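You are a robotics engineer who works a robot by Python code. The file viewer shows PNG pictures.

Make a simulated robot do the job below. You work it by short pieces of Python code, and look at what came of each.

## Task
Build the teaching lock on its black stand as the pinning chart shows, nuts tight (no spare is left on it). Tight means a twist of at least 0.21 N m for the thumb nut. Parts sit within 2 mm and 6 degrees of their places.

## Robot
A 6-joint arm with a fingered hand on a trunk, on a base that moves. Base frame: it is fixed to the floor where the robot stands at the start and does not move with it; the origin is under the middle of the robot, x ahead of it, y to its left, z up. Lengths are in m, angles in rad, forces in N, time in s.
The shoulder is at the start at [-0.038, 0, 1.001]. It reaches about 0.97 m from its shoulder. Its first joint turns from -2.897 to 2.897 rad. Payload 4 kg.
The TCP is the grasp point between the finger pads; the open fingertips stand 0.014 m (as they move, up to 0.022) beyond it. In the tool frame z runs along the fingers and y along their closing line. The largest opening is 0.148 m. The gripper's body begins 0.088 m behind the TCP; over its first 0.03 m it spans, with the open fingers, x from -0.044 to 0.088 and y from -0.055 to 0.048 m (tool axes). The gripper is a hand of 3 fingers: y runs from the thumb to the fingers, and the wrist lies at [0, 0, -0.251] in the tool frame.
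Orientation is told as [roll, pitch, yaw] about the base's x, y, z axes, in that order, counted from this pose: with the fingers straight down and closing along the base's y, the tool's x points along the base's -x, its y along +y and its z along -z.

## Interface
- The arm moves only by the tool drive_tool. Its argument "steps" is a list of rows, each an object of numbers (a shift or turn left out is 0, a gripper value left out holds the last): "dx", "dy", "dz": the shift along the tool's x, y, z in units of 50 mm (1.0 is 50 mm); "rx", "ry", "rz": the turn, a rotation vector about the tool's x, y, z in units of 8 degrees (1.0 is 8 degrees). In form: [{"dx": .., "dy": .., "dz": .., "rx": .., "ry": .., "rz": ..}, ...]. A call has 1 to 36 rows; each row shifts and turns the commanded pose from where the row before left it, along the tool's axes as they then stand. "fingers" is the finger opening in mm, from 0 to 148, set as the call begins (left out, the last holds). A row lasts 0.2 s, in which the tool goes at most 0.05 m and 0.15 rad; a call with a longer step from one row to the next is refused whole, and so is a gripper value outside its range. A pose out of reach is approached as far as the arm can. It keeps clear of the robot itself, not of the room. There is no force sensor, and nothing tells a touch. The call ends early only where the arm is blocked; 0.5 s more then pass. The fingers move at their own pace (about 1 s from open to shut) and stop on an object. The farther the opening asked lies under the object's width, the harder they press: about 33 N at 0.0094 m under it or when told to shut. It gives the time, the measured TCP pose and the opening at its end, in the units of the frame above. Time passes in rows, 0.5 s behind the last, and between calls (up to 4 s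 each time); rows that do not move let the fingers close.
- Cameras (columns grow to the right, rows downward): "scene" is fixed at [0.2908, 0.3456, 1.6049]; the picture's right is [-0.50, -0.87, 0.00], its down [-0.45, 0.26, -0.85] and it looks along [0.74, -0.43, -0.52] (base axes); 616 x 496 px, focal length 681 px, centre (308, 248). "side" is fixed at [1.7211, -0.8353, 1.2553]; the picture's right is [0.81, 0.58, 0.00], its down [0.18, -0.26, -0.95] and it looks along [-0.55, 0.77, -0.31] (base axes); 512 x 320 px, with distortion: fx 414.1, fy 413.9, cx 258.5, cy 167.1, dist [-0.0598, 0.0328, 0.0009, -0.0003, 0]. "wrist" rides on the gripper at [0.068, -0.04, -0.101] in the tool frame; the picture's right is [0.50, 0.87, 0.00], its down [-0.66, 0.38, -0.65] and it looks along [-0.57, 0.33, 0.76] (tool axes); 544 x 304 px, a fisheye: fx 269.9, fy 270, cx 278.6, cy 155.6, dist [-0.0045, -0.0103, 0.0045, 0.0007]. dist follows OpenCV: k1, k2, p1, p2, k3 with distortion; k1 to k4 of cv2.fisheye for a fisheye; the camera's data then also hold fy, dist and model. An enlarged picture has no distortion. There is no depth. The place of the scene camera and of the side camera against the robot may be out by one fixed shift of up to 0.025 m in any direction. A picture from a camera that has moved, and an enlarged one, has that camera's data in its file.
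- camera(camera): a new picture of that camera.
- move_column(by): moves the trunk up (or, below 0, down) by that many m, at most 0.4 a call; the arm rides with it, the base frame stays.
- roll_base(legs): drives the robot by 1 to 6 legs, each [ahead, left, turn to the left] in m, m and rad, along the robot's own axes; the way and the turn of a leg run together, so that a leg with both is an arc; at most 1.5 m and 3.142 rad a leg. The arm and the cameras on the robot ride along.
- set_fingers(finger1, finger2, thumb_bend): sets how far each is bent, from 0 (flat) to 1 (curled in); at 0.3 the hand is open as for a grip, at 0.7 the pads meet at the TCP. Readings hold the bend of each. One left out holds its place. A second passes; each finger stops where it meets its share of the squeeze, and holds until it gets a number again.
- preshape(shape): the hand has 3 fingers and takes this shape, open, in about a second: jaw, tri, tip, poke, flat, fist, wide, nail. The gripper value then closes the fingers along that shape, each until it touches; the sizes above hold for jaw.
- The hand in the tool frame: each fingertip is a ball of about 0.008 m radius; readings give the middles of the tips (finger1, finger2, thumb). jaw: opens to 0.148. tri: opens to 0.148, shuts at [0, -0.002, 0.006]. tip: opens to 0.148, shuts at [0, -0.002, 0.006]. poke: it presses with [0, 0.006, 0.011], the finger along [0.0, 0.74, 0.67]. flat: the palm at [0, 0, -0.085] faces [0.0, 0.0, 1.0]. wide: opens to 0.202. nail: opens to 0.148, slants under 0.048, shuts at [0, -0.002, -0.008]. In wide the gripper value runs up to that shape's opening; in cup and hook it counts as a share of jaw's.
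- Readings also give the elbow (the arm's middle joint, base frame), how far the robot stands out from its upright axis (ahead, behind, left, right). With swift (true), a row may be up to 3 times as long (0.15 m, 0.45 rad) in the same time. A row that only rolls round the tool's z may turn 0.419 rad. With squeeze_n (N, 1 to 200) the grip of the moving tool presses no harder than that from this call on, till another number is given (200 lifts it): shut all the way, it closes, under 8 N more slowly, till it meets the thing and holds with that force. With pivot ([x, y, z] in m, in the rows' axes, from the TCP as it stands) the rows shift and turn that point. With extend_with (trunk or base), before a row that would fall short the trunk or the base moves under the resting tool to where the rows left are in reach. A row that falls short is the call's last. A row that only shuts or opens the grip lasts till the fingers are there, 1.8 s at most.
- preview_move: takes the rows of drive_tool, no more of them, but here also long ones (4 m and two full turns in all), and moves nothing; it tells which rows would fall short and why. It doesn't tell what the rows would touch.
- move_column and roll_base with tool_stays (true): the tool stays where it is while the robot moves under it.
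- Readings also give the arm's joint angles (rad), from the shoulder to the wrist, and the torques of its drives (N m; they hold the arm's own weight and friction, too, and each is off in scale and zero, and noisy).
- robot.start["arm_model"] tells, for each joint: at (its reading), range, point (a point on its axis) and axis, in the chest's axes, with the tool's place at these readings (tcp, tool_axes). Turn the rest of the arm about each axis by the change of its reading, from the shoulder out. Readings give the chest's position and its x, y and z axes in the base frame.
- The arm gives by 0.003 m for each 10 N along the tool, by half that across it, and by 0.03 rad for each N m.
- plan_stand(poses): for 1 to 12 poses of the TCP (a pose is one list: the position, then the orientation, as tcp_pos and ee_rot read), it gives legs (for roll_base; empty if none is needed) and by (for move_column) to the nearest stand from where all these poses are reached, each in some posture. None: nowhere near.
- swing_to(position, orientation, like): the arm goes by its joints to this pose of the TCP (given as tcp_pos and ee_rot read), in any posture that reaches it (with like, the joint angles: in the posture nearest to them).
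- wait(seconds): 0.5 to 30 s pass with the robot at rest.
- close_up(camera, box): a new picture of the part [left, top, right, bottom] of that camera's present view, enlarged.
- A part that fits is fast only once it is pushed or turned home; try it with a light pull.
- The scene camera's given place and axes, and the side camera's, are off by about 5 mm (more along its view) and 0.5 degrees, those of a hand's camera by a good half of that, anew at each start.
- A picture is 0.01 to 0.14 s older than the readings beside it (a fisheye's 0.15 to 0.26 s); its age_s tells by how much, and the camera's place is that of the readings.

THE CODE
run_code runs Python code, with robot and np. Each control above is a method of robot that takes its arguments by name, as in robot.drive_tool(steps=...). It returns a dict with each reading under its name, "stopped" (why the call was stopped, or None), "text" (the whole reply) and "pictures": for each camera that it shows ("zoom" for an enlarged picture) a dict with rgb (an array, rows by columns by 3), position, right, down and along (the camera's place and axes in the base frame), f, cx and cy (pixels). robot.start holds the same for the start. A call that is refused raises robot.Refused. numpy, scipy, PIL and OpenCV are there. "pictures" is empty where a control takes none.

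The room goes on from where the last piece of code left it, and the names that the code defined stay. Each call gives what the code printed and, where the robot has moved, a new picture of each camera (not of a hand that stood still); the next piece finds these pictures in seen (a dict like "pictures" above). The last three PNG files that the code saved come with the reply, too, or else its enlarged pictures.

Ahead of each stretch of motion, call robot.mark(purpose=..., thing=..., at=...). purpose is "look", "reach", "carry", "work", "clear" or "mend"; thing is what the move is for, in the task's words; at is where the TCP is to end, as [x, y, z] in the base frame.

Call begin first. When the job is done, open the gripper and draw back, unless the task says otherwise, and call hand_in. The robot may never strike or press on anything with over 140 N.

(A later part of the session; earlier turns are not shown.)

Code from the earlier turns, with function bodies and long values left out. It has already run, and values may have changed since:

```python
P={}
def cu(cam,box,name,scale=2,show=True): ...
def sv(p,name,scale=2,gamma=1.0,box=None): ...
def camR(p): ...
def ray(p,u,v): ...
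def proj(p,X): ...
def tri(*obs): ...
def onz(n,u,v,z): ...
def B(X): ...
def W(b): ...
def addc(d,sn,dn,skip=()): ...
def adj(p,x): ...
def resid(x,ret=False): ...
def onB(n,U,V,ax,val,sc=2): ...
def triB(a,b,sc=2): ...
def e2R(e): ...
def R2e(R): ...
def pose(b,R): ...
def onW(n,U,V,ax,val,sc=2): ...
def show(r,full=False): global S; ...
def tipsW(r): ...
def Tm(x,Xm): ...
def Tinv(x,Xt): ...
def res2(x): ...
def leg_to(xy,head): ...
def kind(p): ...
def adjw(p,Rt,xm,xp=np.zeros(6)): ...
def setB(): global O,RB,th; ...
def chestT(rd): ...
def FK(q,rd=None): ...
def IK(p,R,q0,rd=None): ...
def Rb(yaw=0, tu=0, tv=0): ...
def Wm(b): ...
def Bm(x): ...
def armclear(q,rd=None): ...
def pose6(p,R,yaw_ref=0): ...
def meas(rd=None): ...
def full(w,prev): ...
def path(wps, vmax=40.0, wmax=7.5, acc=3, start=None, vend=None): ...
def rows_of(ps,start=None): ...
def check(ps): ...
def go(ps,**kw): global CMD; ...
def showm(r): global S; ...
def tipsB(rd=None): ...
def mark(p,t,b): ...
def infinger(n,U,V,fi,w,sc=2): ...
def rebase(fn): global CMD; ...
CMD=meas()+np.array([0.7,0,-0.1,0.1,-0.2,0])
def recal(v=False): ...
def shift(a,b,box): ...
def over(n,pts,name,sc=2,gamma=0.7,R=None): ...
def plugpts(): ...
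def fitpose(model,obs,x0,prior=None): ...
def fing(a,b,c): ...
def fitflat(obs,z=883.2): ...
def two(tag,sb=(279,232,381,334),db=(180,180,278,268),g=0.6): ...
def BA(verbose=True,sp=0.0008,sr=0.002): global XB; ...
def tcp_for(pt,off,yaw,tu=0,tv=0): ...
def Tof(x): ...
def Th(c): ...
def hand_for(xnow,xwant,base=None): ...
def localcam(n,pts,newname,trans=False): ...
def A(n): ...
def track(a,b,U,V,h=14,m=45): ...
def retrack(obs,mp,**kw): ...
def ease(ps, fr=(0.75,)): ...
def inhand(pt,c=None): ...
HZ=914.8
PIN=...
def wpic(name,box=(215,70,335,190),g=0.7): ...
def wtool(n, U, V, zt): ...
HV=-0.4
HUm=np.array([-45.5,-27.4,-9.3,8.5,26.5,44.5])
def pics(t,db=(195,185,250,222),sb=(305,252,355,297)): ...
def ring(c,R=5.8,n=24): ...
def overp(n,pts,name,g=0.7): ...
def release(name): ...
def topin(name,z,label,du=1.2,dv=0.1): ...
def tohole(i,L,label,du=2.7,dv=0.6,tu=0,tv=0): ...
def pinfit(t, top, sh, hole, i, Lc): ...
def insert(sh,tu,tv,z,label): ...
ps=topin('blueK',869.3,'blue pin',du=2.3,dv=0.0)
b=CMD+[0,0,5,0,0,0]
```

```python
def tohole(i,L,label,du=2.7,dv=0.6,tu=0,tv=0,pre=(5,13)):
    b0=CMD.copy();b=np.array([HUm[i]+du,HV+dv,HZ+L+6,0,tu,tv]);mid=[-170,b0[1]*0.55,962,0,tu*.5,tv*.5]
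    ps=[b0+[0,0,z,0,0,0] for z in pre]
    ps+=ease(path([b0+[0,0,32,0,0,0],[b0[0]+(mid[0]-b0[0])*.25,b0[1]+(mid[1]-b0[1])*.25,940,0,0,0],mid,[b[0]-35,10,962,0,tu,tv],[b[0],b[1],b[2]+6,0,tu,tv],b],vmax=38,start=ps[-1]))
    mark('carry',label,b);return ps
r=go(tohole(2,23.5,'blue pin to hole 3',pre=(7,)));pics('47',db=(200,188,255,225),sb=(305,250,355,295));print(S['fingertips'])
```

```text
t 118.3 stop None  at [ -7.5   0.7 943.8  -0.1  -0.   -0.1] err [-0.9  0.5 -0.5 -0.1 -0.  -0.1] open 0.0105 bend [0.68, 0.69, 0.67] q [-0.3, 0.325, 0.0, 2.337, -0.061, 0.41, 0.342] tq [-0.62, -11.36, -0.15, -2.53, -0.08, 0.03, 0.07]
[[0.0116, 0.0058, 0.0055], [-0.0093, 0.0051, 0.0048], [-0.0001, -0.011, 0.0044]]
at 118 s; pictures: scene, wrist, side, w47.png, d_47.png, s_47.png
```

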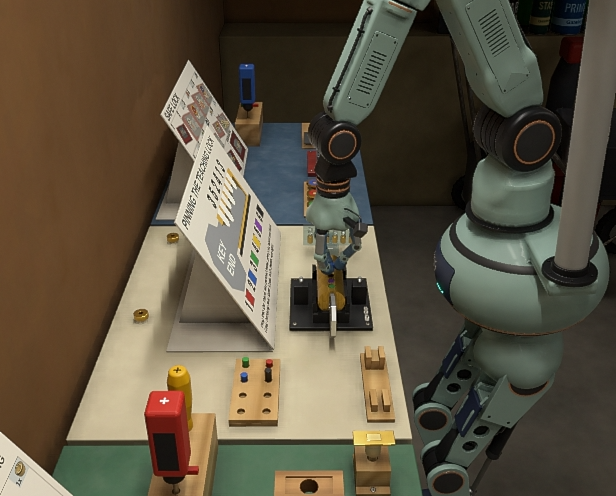

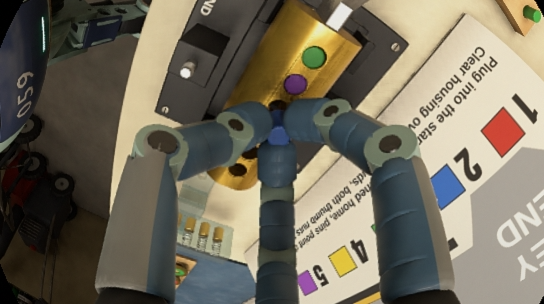

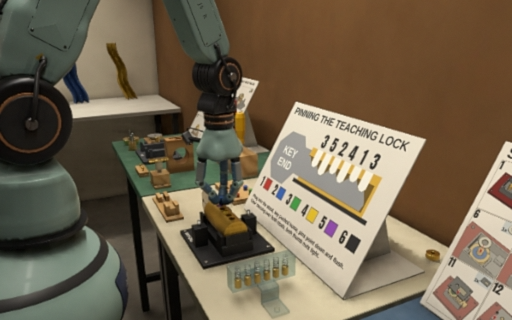

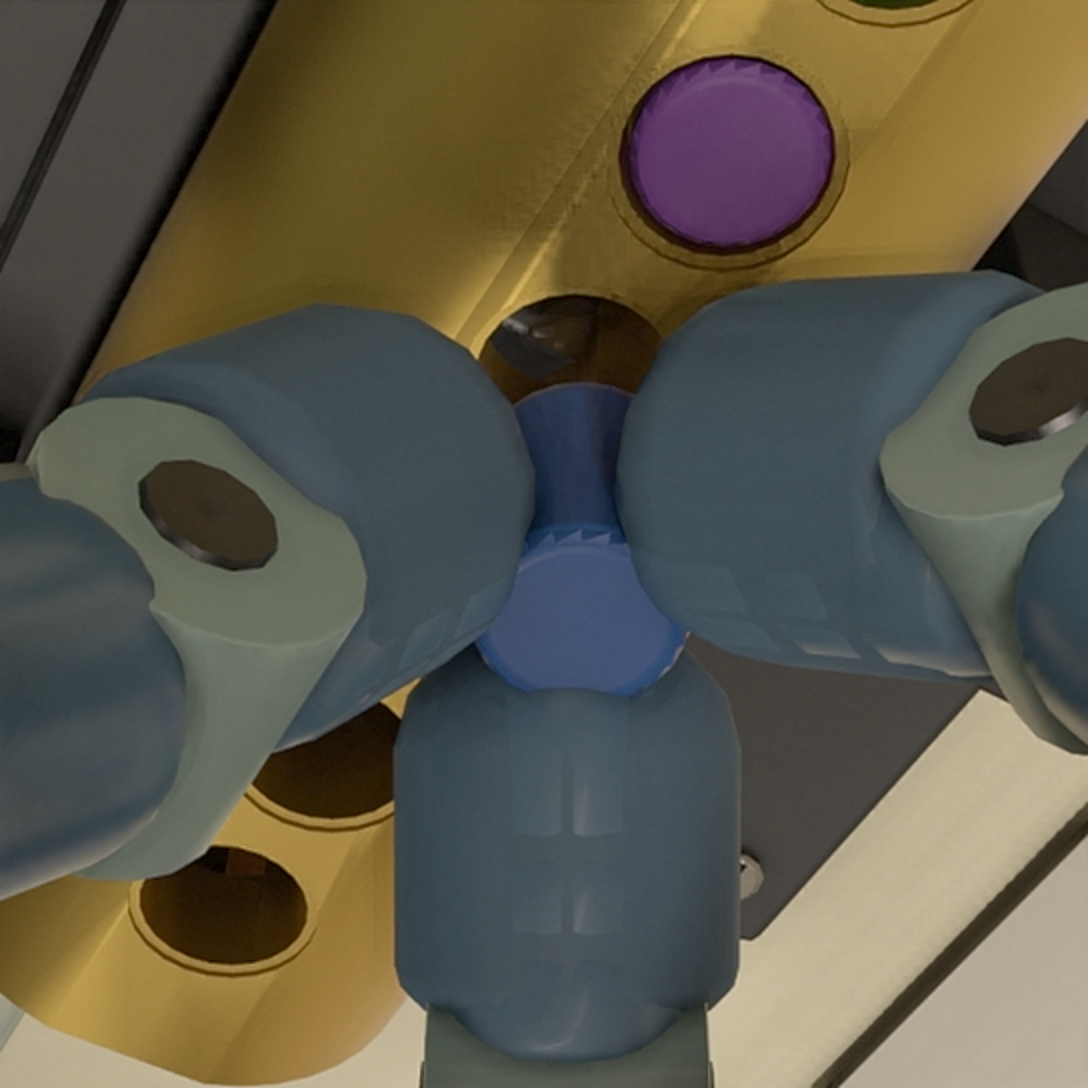

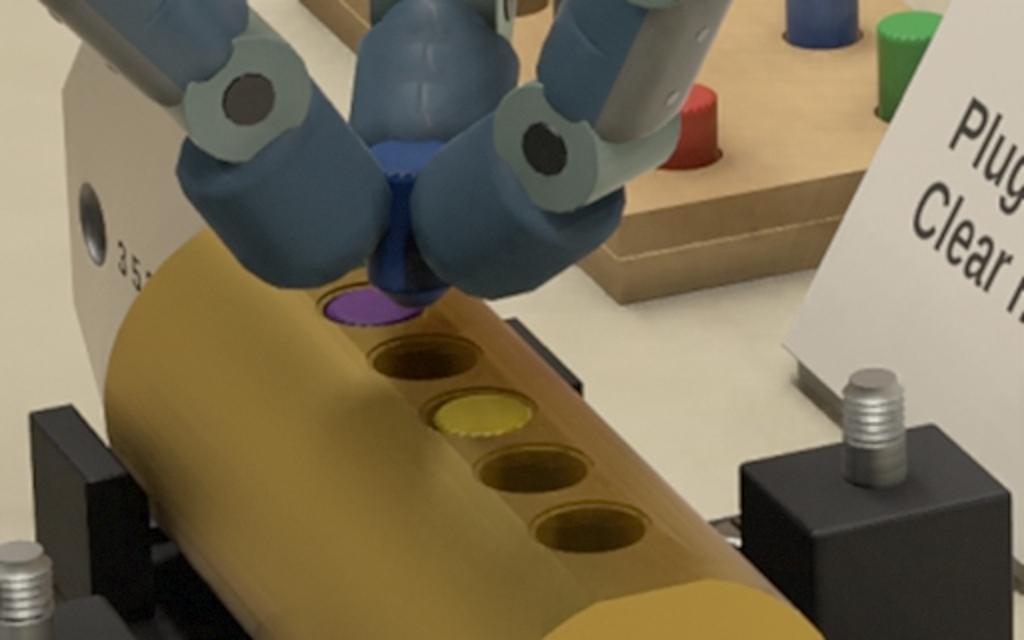

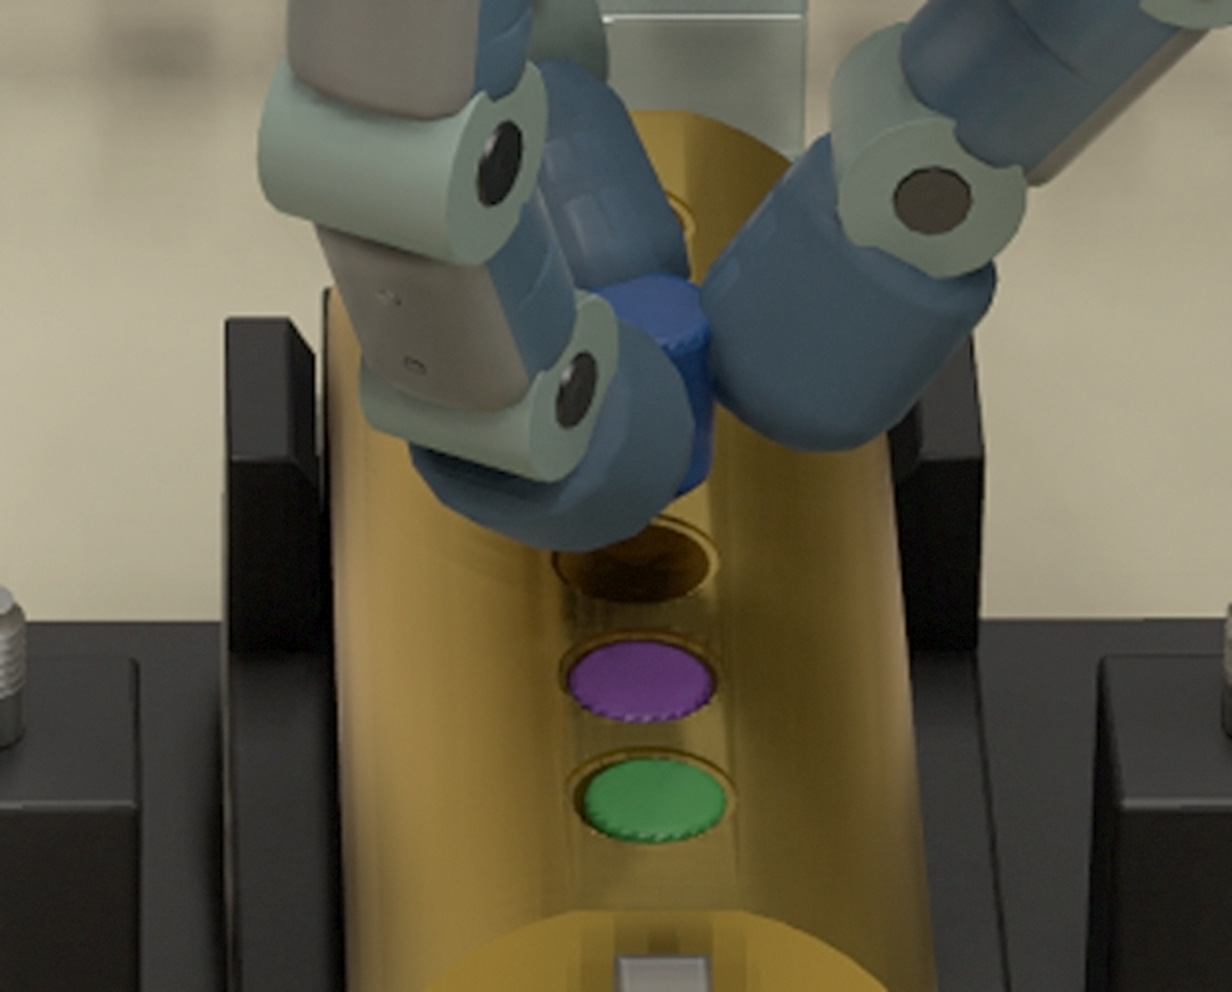

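```python
T,H,Lw,tu,tv=pinfit('47',[(413,159),(648,312)],[('d_47',417,274),('s_47',645,None)],[(424,357),(636,559)],2,15.3)
print(triB(('w47',584,614),('s_47',648,312)))
```

```text
top (array([-10.5,  -0.6, 940.6]), np.float64(0.14)) hole (array([ -9.5,  -0.3, 914.8]), np.float64(0.06))
shoulder [ -9.9  -0.8 925.3] res [-0.3  1.  -0.2]
tilt fix 0.701814358199111 2.263296477292881 shift [1.  0.3]
(array([ -9.5,  -1. , 939.7]), np.float64(0.25))
at 118 s; pictures: none, as the robot has not moved
```

```python
insert((0.6,0.5),0,1,931.5,'blue pin into hole 3')
cu('side',[200,188,255,225],'d_48',show=False);sv(P['d_48'],'d_48',2,0.7);wpic('w48')
```

```text
t 119.5 stop None  at [ -6.9  -0.2 931.9  -0.   -0.1   0.7] err [-0.9 -0.9  0.4 -0.  -0.1 -0.3] open 0.0105 bend [0.68, 0.69, 0.67] q [-0.284, 0.356, 0.0, 2.344, -0.019, 0.365, 0.29] tq [-0.17, -11.55, -0.18, -2.09, -0.06, -0.17, 0.09]
at 120 s; pictures: scene, wrist, side, d_48.png, w48.png
```

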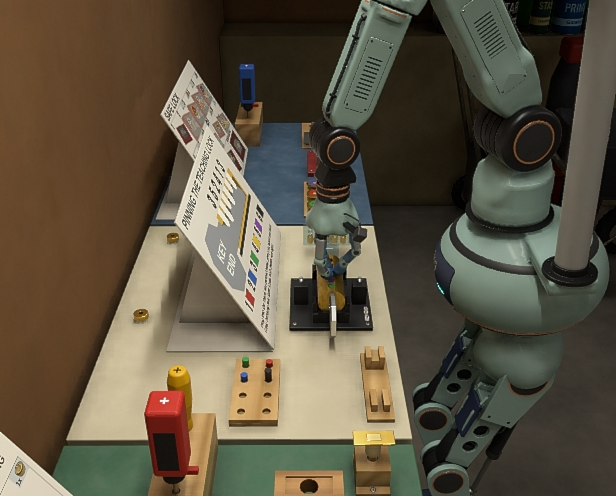

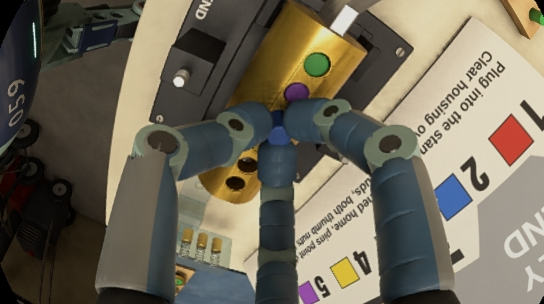

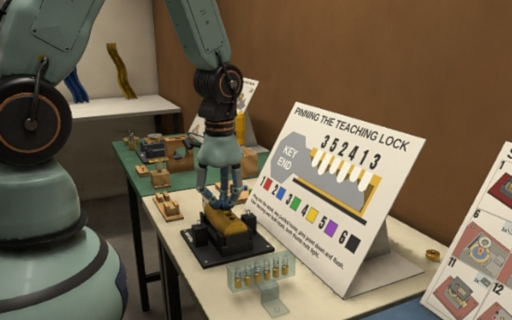

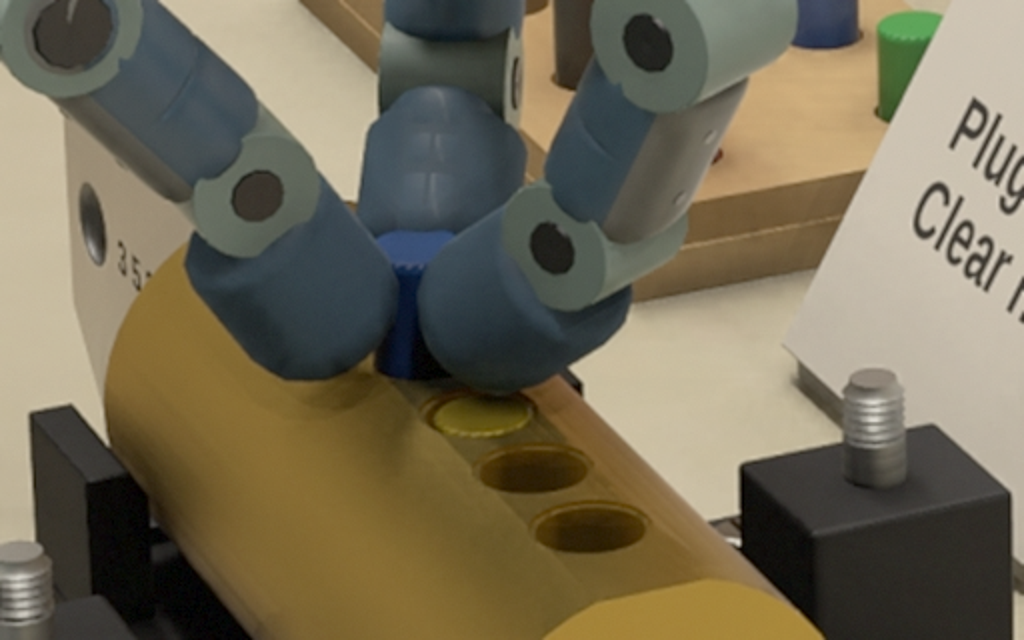

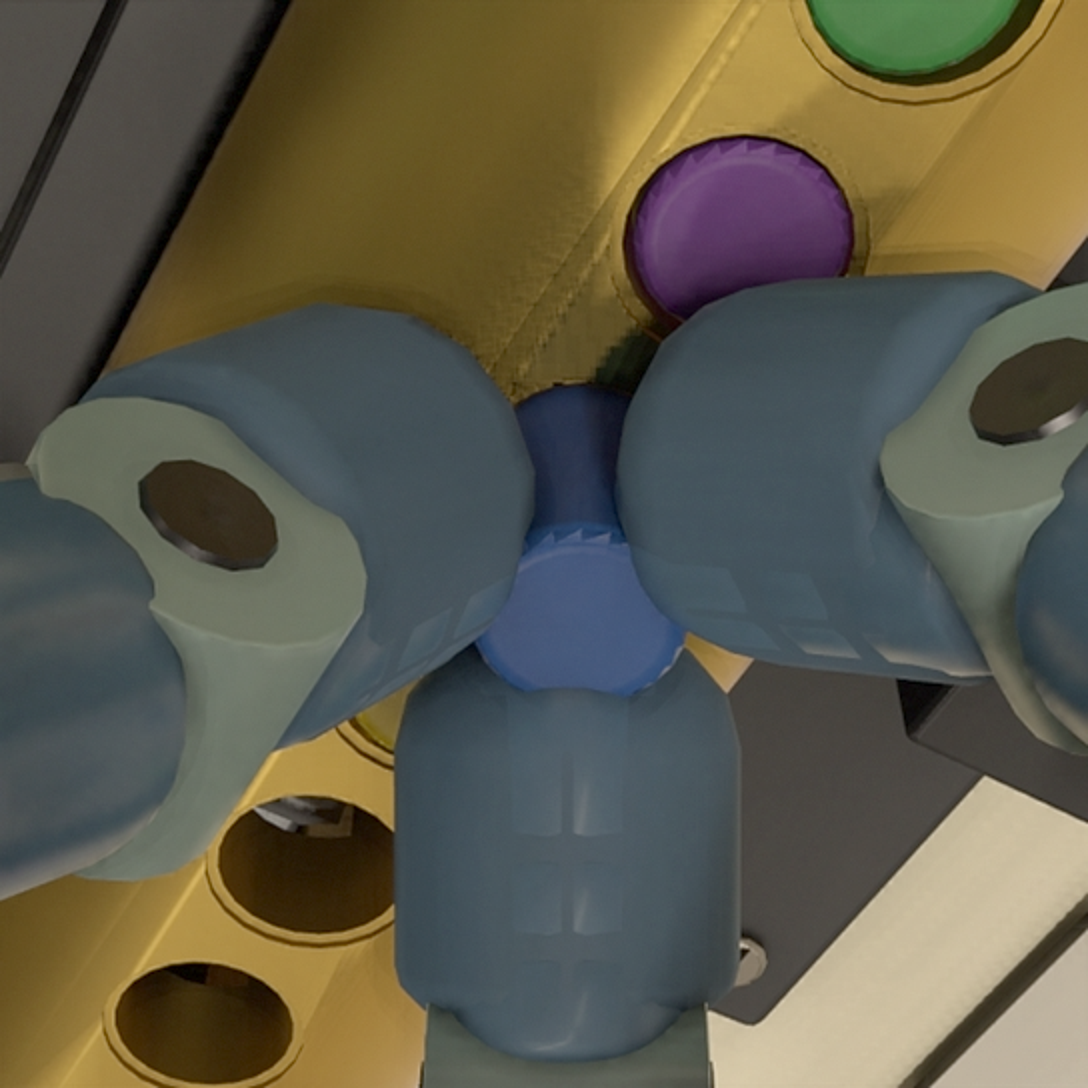

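```python
b=CMD.copy();mark('clear','blue pin in hole 3',b);r=go([b,b+[0,0,1,0,0,0]],fingers=22)
cu('side',[200,188,255,225],'d_49',show=False);sv(P['d_49'],'d_49',2,0.7)
# thumb joints from the earlier hover picture (hand at -265.5,150.1,883.9, opening 25)
for nm,(U,V) in dict(hub=(860,431),kn=(1088,201)).items(): print(nm,onB('s_35',U,V,0,-265.5-10)-[-265.5,150.1,883.9])
for nm,(U,V) in dict(padc=(772,535),).items(): print(nm,onB('s_35',U,V,0,-265.5)-[-265.5,150.1,883.9])
for nm,(U,V) in dict(hub=(522,73)).items(): print(nm,onB('d_35',U,V,0,-265.5+10)-[-265.5,150.1,883.9])
for nm,(U,V) in dict(hub=(763,531),kn=(1005,320)).items(): print('shut',nm,onB('s_36',U,V,0,-265.1-10)-[-265.1,151.4,871.5])
cu('scene',[285,170,385,290],'s_49',show=False);sv(P['s_49'],'s_49',2,0.7)
```

```text
t 120.8 stop None  at [ -7.1  -0.2 931.8  -0.   -0.1   0.9] err [-1.1 -0.9 -0.7 -0.  -0.1 -0.1] open 0.022 bend [0.65, 0.65, 0.64] q [-0.284, 0.358, 0.0, 2.344, -0.019, 0.365, 0.29] tq [-0.06, -12.17, 0.03, -2.32, -0.07, 0.02, 0.04]
hub [-10.  -31.8  13.1]
kn [-10.  -52.2  39.2]
padc [  0.  -22.8  -8.1]
hub [ 10.  -33.   12.9]
shut hub [-10.  -24.2  13.6]
shut kn [-10.  -46.   37.8]
at 121 s; pictures: scene, wrist, side, d_49.png, s_49.png
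```

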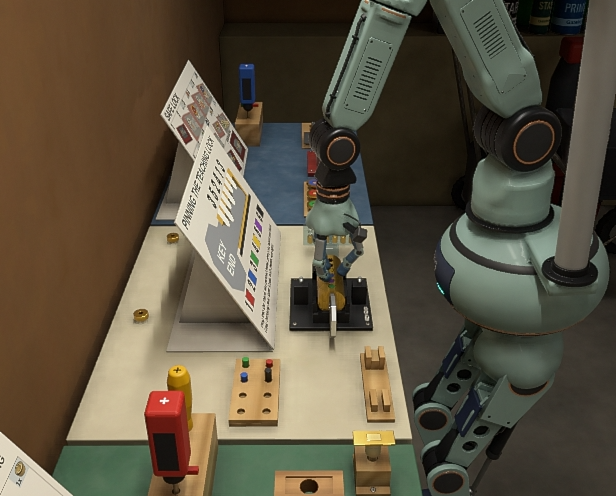

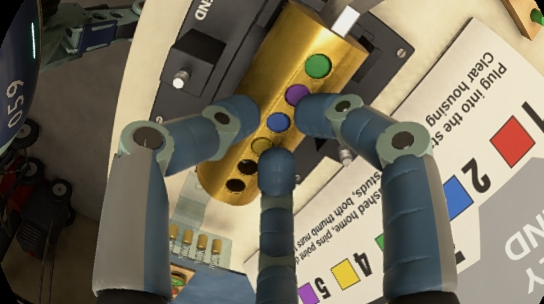

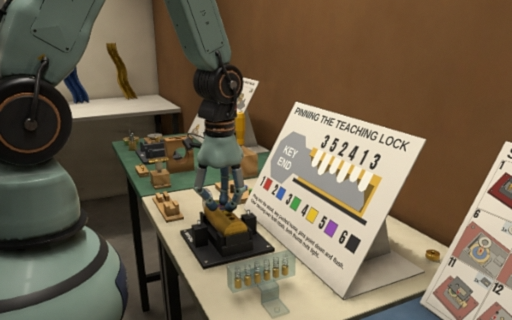

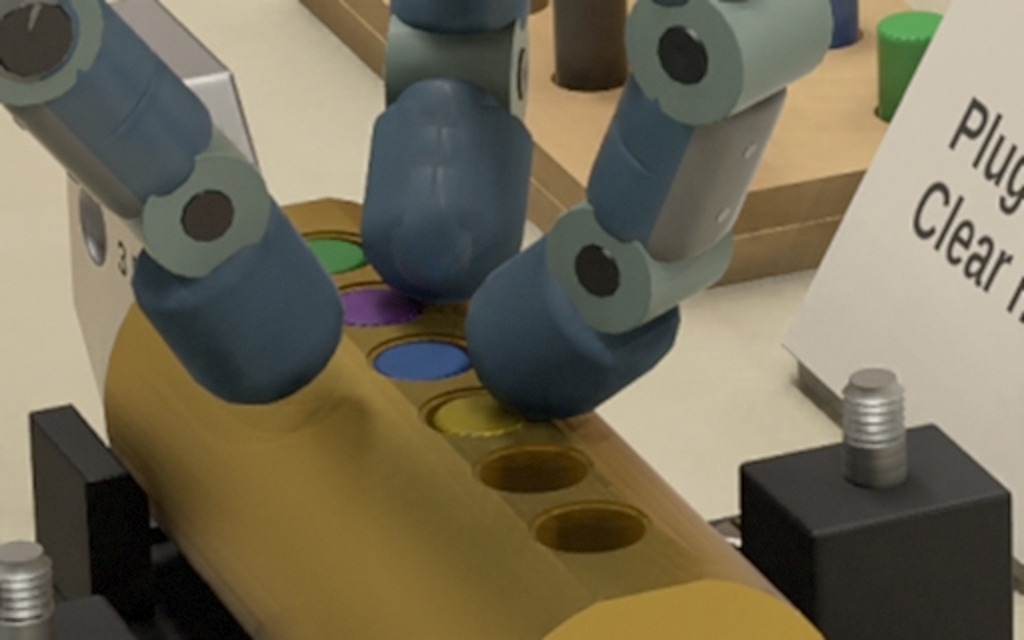

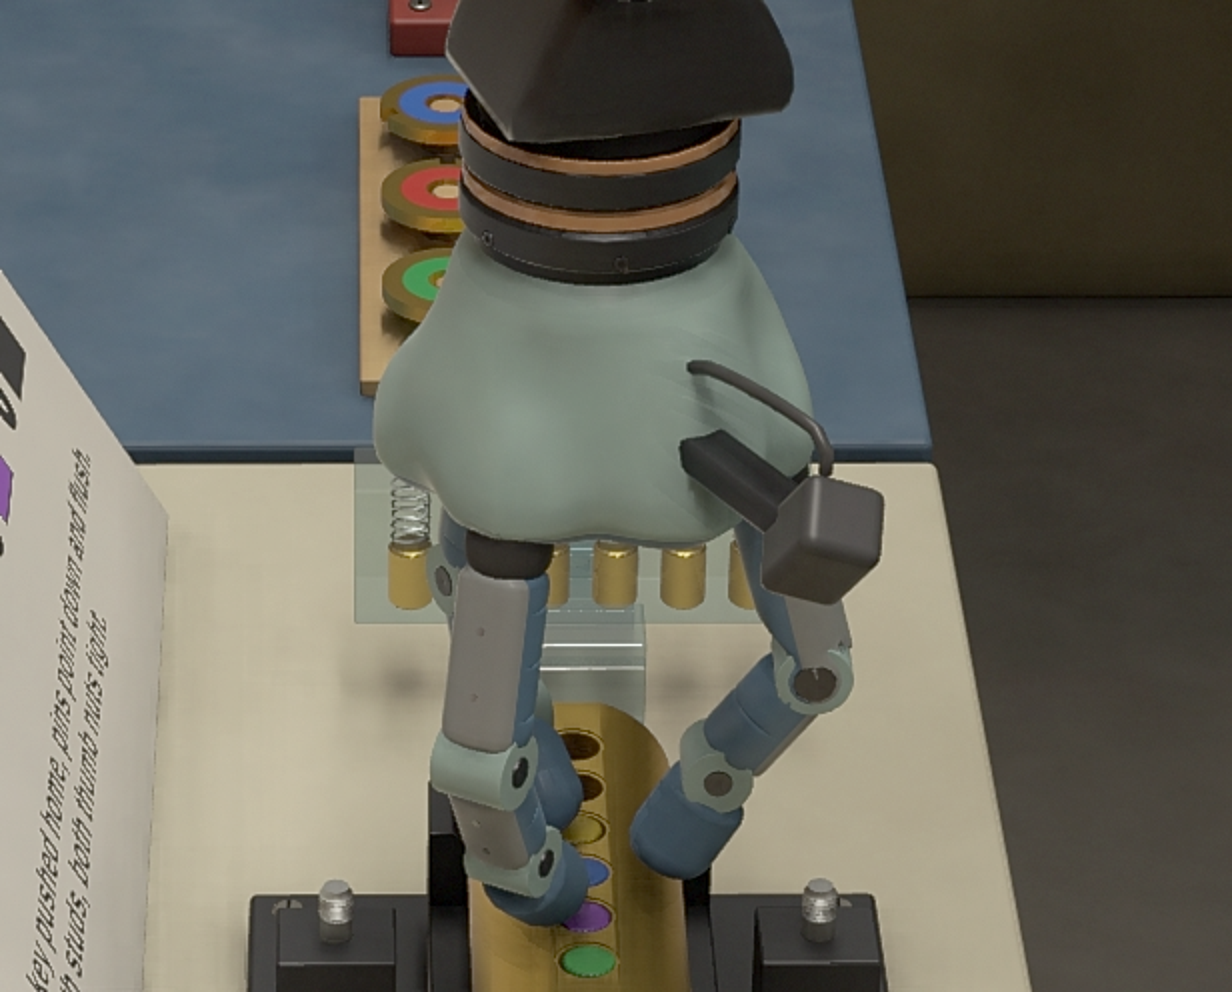

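```python
def fingerpts(op=22):
    # spheres (tool frame mm, radius) for an opening
    k=(op-25)/(25-9.5)
    J=np.array([[22.8+8*k,8.1+1.0*k],[32+7.7*k,-13+0.5*k],[52+6*k,-39-1.3*k],[38,-95]]);Rr=[9.8,10.5,11.5,12]
    out=[]
    for a in (30,150,270):
        e=np.array([np.cos(np.radians(a)),np.sin(np.radians(a))])
        for i in range(3):
            for t in np.linspace(0,1,9):
                p=J[i]*(1-t)+J[i+1]*t;out.append([*(e*p[0]),p[1],Rr[i]*(1-t)+Rr[i+1]*t,a])
    return np.array(out)
def palmpts():
    o=[]
    for z in (-90,-100,-115,-135,-160):
        for a in np.radians(np.arange(0,360,10)): 
            R=(50 if z>-125 else 42);o.append([R*np.cos(a),R*np.sin(a),z,0,0])
    o.append([76,-45,-108,20,1])
    return np.array(o,float)
def chartd(X):
    # distance to the chart plate
    p0=np.array([104,845.]);p1=np.array([252,1103.5]);d=(p1-p0);L=np.linalg.norm(d);d/=L
    s=np.clip((X[:,1:3]-p0)@d,-7,L);q=p0+s[:,None]*d;du=X[:,0]-np.clip(X[:,0],-139,278)
    return np.sqrt(du**2+((X[:,1:3]-q)**2).sum(1))
def pind(X,p):
    r=np.maximum(np.hypot(X[:,0]-p[0],X[:,1]-p[1])-5.8,0);h=np.maximum(X[:,2]-p[2],0);return np.hypot(r,h)
def clr(b,others,op=22):
    F=np.vstack([fingerpts(op),palmpts()]);X=(Th(np.array(b,float))@np.c_[F[:,:3],np.ones(len(F))].T).T[:,:3]
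    o={'chart':(chartd(X)-F[:,3]).min()}
    for n in others:o[n]=(pind(X,PIN[n])-F[:,3]).min()
    return {k:round(v,1) for k,v in o.items()}
for nm,oth in (('red',['black','blue2','greenB']),('greenB',['black','blue2','red'])):
    p=PIN[nm];print(nm)
    for yaw in (-70,-60,-50,-40,-30,-20,-10,0,10,20,30,40,50,60,70):
        print(yaw,clr([p[0],p[1],869.3,yaw,0,0],oth),clr([p[0]-.8,p[1],869.8,yaw,0,-6],oth)['chart'])
```

```text
red
-70 {'chart': np.float64(28.5), 'black': np.float64(-2.2), 'blue2': np.float64(27.6), 'greenB': np.float64(0.3)} 31.3
-60 {'chart': np.float64(27.0), 'black': np.float64(2.4), 'blue2': np.float64(23.4), 'greenB': np.float64(-0.7)} 28.4
-50 {'chart': np.float64(23.3), 'black': np.float64(7.0), 'blue2': np.float64(19.5), 'greenB': np.float64(0.2)} 25.4
-40 {'chart': np.float64(18.3), 'black': np.float64(11.7), 'blue2': np.float64(16.2), 'greenB': np.float64(2.7)} 21.9
-30 {'chart': np.float64(12.9), 'black': np.float64(15.7), 'blue2': np.float64(13.8), 'greenB': np.float64(6.3)} 17.0
-20 {'chart': np.float64(7.2), 'black': np.float64(11.7), 'blue2': np.float64(12.8), 'greenB': np.float64(10.4)} 11.6
-10 {'chart': np.float64(1.3), 'black': np.float64(7.0), 'blue2': np.float64(13.2), 'greenB': np.float64(14.7)} 6.4
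0 {'chart': np.float64(-0.6), 'black': np.float64(2.4), 'blue2': np.float64(15.1), 'greenB': np.float64(18.8)} 5.0
10 {'chart': np.float64(3.8), 'black': np.float64(-2.2), 'blue2': np.float64(18.1), 'greenB': np.float64(14.9)} 8.7
20 {'chart': np.float64(11.1), 'black': np.float64(-5.7), 'blue2': np.float64(21.8), 'greenB': np.float64(10.7)} 15.6
30 {'chart': np.float64(18.8), 'black': np.float64(-7.2), 'blue2': np.float64(25.9), 'greenB': np.float64(6.6)} 23.8
40 {'chart': np.float64(26.6), 'black': np.float64(-5.7), 'blue2': np.float64(30.1), 'greenB': np.float64(2.9)} 32.4
50 {'chart': np.float64(28.5), 'black': np.float64(-2.2), 'blue2': np.float64(27.6), 'greenB': np.float64(0.3)} 31.3
60 {'chart': np.float64(27.0), 'black': np.float64(2.4), 'blue2': np.float64(23.4), 'greenB': np.float64(-0.7)} 28.4
70 {'chart': np.float64(23.3), 'black': np.float64(7.0), 'blue2': np.float64(19.5), 'greenB': np.float64(0.2)} 25.4
greenB
-70 {'chart': np.float64(7.6), 'black': np.float64(15.1), 'blue2': np.float64(0.2), 'red': np.float64(15.0)} 17.2
-60 {'chart': np.float64(5.2), 'black': np.float64(11.1), 'blue2': np.float64(3.7), 'red': np.float64(18.9)} 10.4
-50 {'chart': np.float64(-2.2), 'black': np.float64(8.5), 'blue2': np.float64(7.6), 'red': np.float64(15.2)} 3.4
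-40 {'chart': np.float64(-7.2), 'black': np.float64(7.9), 'blue2': np.float64(11.7), 'red': np.float64(11.4)} -1.9
-30 {'chart': np.float64(-4.8), 'black': np.float64(9.3), 'blue2': np.float64(15.6), 'red': np.float64(7.6)} -1.2
-20 {'chart': np.float64(-1.5), 'black': np.float64(12.4), 'blue2': np.float64(11.7), 'red': np.float64(4.5)} 3.6
-10 {'chart': np.float64(2.7), 'black': np.float64(16.8), 'blue2': np.float64(7.6), 'red': np.float64(2.3)} 8.9
0 {'chart': np.float64(7.5), 'black': np.float64(21.5), 'blue2': np.float64(3.7), 'red': np.float64(1.4)} 14.8
10 {'chart': np.float64(7.6), 'black': np.float64(26.3), 'blue2': np.float64(0.2), 'red': np.float64(2.2)} 18.4
20 {'chart': np.float64(7.6), 'black': np.float64(29.5), 'blue2': np.float64(-2.3), 'red': np.float64(4.3)} 18.4
30 {'chart': np.float64(7.6), 'black': np.float64(24.6), 'blue2': np.float64(-3.3), 'red': np.float64(7.4)} 18.4
40 {'chart': np.float64(7.6), 'black': np.float64(19.7), 'blue2': np.float64(-2.3), 'red': np.float64(11.1)} 18.4
50 {'chart': np.float64(7.6), 'black': np.float64(15.1), 'blue2': np.float64(0.2), 'red': np.float64(15.0)} 17.2
60 {'chart': np.float64(5.2), 'black': np.float64(11.1), 'blue2': np.float64(3.7), 'red': np.float64(18.9)} 10.4
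70 {'chart': np.float64(-2.2), 'black': np.float64(8.5), 'blue2': np.float64(7.6), 'red': np.float64(15.2)} 3.4
at 121 s; pictures: none, as the robot has not moved
```

```python
p=PIN['red'];c=CMD.copy();b=np.array([p[0]+2.0,p[1]+0.0,869.3,-27,0,0])
ps=path([[c[0]-6,c[1]+2,c[2]+14,-1,0,0.8],[c[0]-35,c[1]+14,956,-6,0,.4],[-140,60,952,-20,0,0],[b[0]-1,b[1]-8,918,-27,0,0],[b[0],b[1],890,-27,0,0],b+[0,0,8,0,0,0]],vmax=40)+[b+[0,0,2.5,0,0,0],b]
def dense(ps,n=4):
    a=[CMD]+list(ps);return [a[i]+(a[i+1]-a[i])*t for i in range(len(ps)) for t in np.linspace(0,1,n+1)[1:]]
cs=[clr(x,['black','blue2','greenB']) for x in dense(ps)];print({k:min(c[k] for c in cs) for k in cs[0]})
mark('reach','red pin',b);r=go(ps)
wpic('w50');cu('side',[215,172,260,200],'d_50',show=False);sv(P['d_50'],'d_50',2,0.7)
cu('scene',[235,325,305,395],'s_50',show=False);sv(P['s_50'],'s_50',2,0.7)
print(tipsB())
```

```text
{'chart': np.float64(10.3), 'black': np.float64(16.1), 'blue2': np.float64(14.8), 'greenB': np.float64(6.4)}
t 123.2 stop None  at [-194.5  111.   870.   -26.7    0.1    0.2] err [-3.4  1.1  0.7  0.3  0.1  0.2] open 0.023 bend [0.64, 0.64, 0.64] q [-0.576, 0.782, 0.0, 1.709, -0.072, 0.59, 1.087] tq [0.29, -17.02, -0.14, -3.09, -0.15, -0.23, 0.01]
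[[-206.   126.5  864.8]
 [-175.6  111.6  865.2]
 [-202.6   93.9  863.6]]
at 123 s; pictures: scene, wrist, side, w50.png, d_50.png, s_50.png
```

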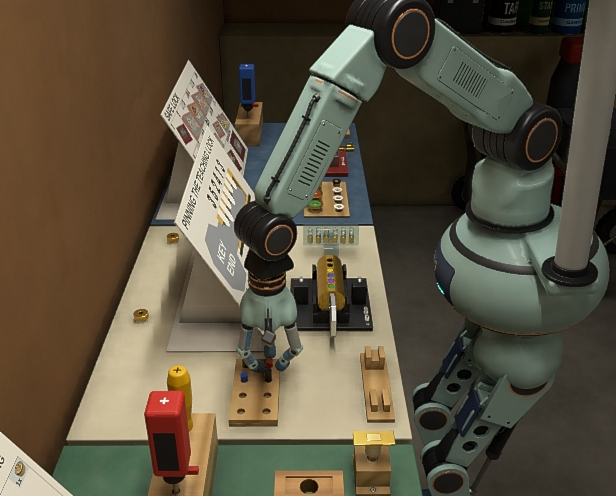

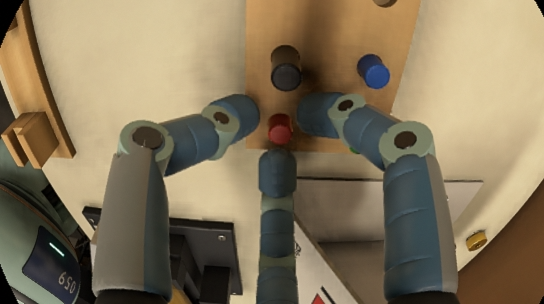

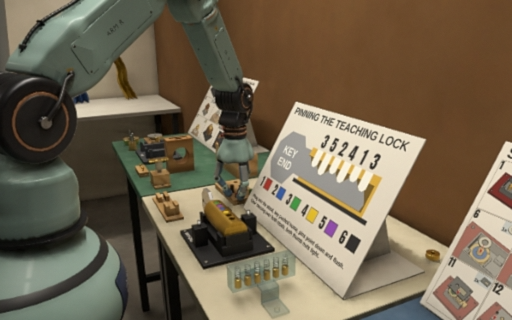

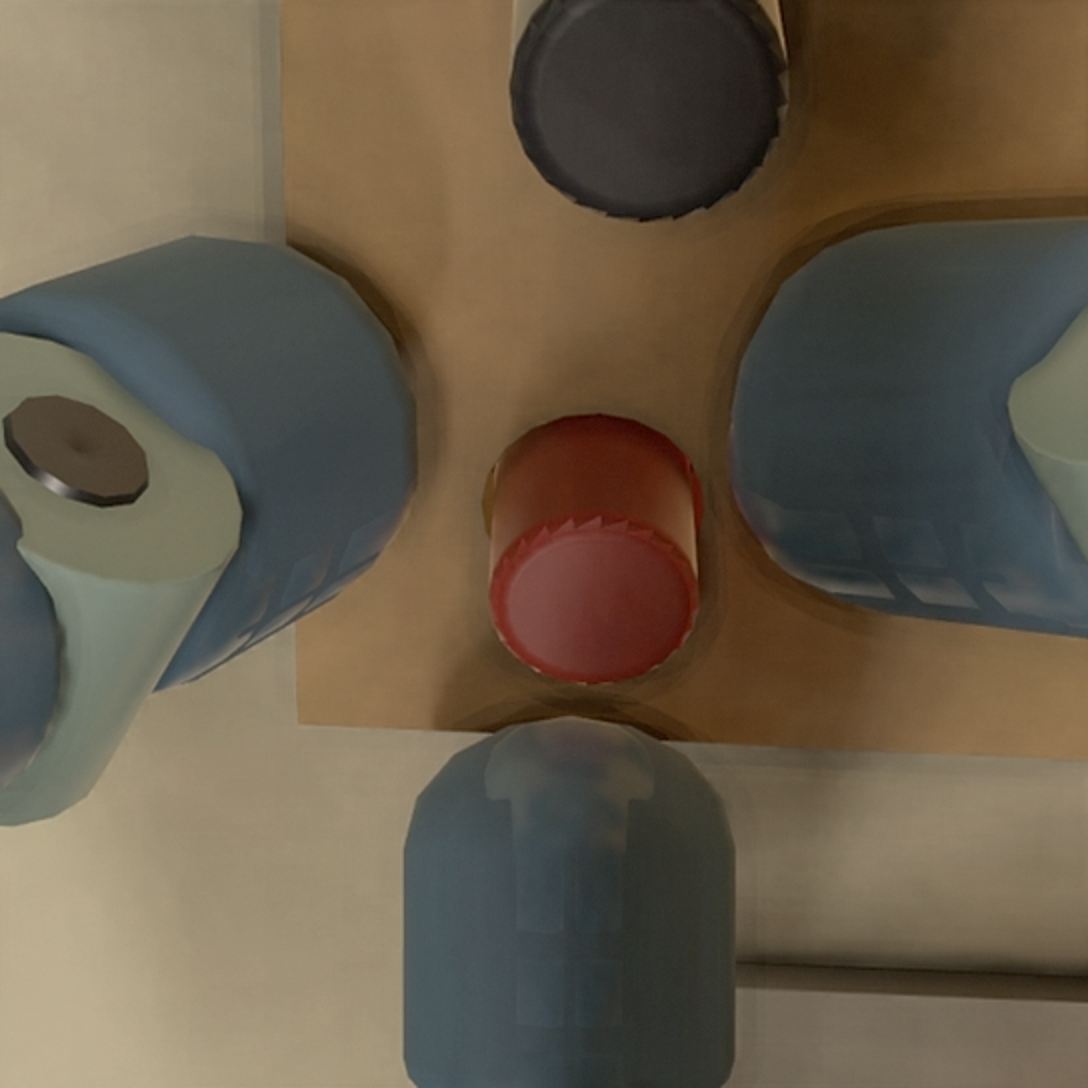

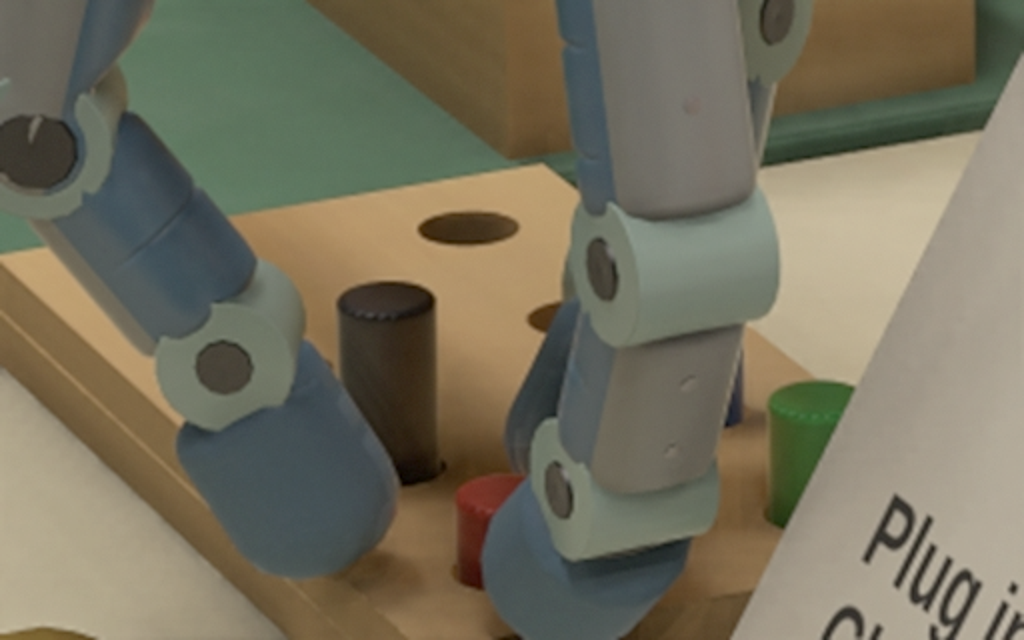

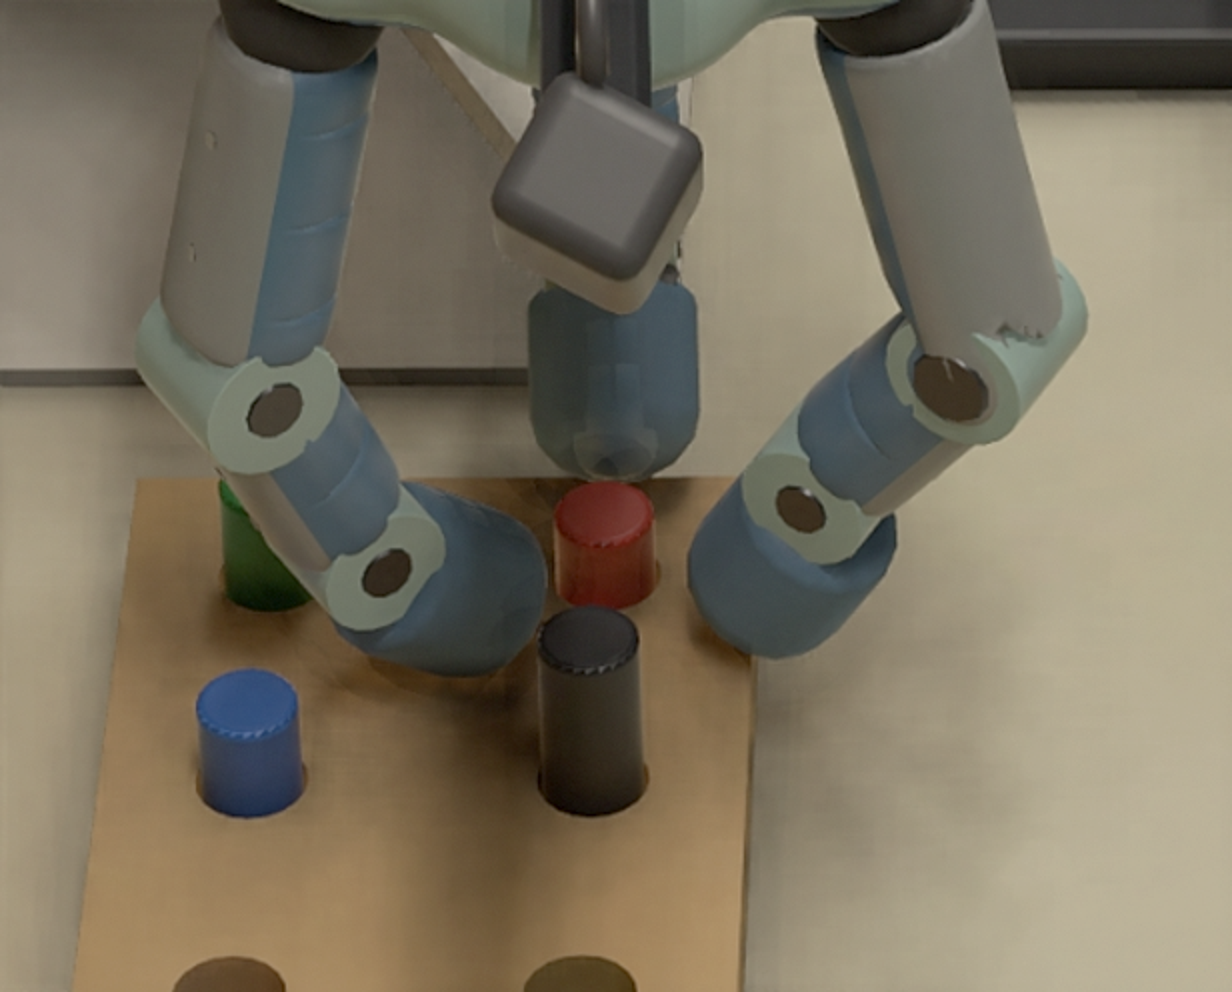

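```python
b=CMD+[0.3,0.9,-1.2,0,0,0]
r=go([b+[0,0,.8,0,0,0],b,b],fingers=5,squeeze_n=10);print(S['fingertips'])
cu('scene',[250,345,290,380],'s_51',show=False);sv(P['s_51'],'s_51',2,0.7)
b=CMD+[0,0,5.5,0,0,0];mark('carry','red pin',b)
r=go([CMD+[0,0,4,0,0,0],b]);print(S['fingertips'])
wpic('w52');cu('scene',[250,345,290,380],'s_52',show=False);sv(P['s_52'],'s_52',2,0.7)
```

```text
t 124.3 stop None  at [-192.3  110.3  869.1  -26.9    0.1    0.2] err [-1.5 -0.5  1.   0.1  0.1  0.2] open 0.0136 bend [0.69, 0.69, 0.66] q [-0.572, 0.784, 0.0, 1.705, -0.07, 0.59, 1.084] tq [0.6, -16.72, 0.05, -3.02, -0.16, -0.31, -0.04]
[[0.0098, 0.0067, 0.0039], [-0.0086, 0.0057, 0.004], [0.0011, -0.0134, 0.0047]]
t 125.0 stop None  at [-191.2  110.1  873.   -26.7    0.1    0.2] err [-0.4 -0.7 -0.6  0.3  0.1  0.2] open 0.0132 bend [0.69, 0.69, 0.66] q [-0.574, 0.775, 0.0, 1.709, -0.072, 0.595, 1.086] tq [-1.0, -18.64, -0.21, -3.31, -0.08, 0.04, 0.07]
[[0.0098, 0.0067, 0.0039], [-0.0086, 0.0057, 0.004], [0.0001, -0.0126, 0.0046]]
at 125 s; pictures: scene, wrist, side, s_51.png, w52.png, s_52.png
```

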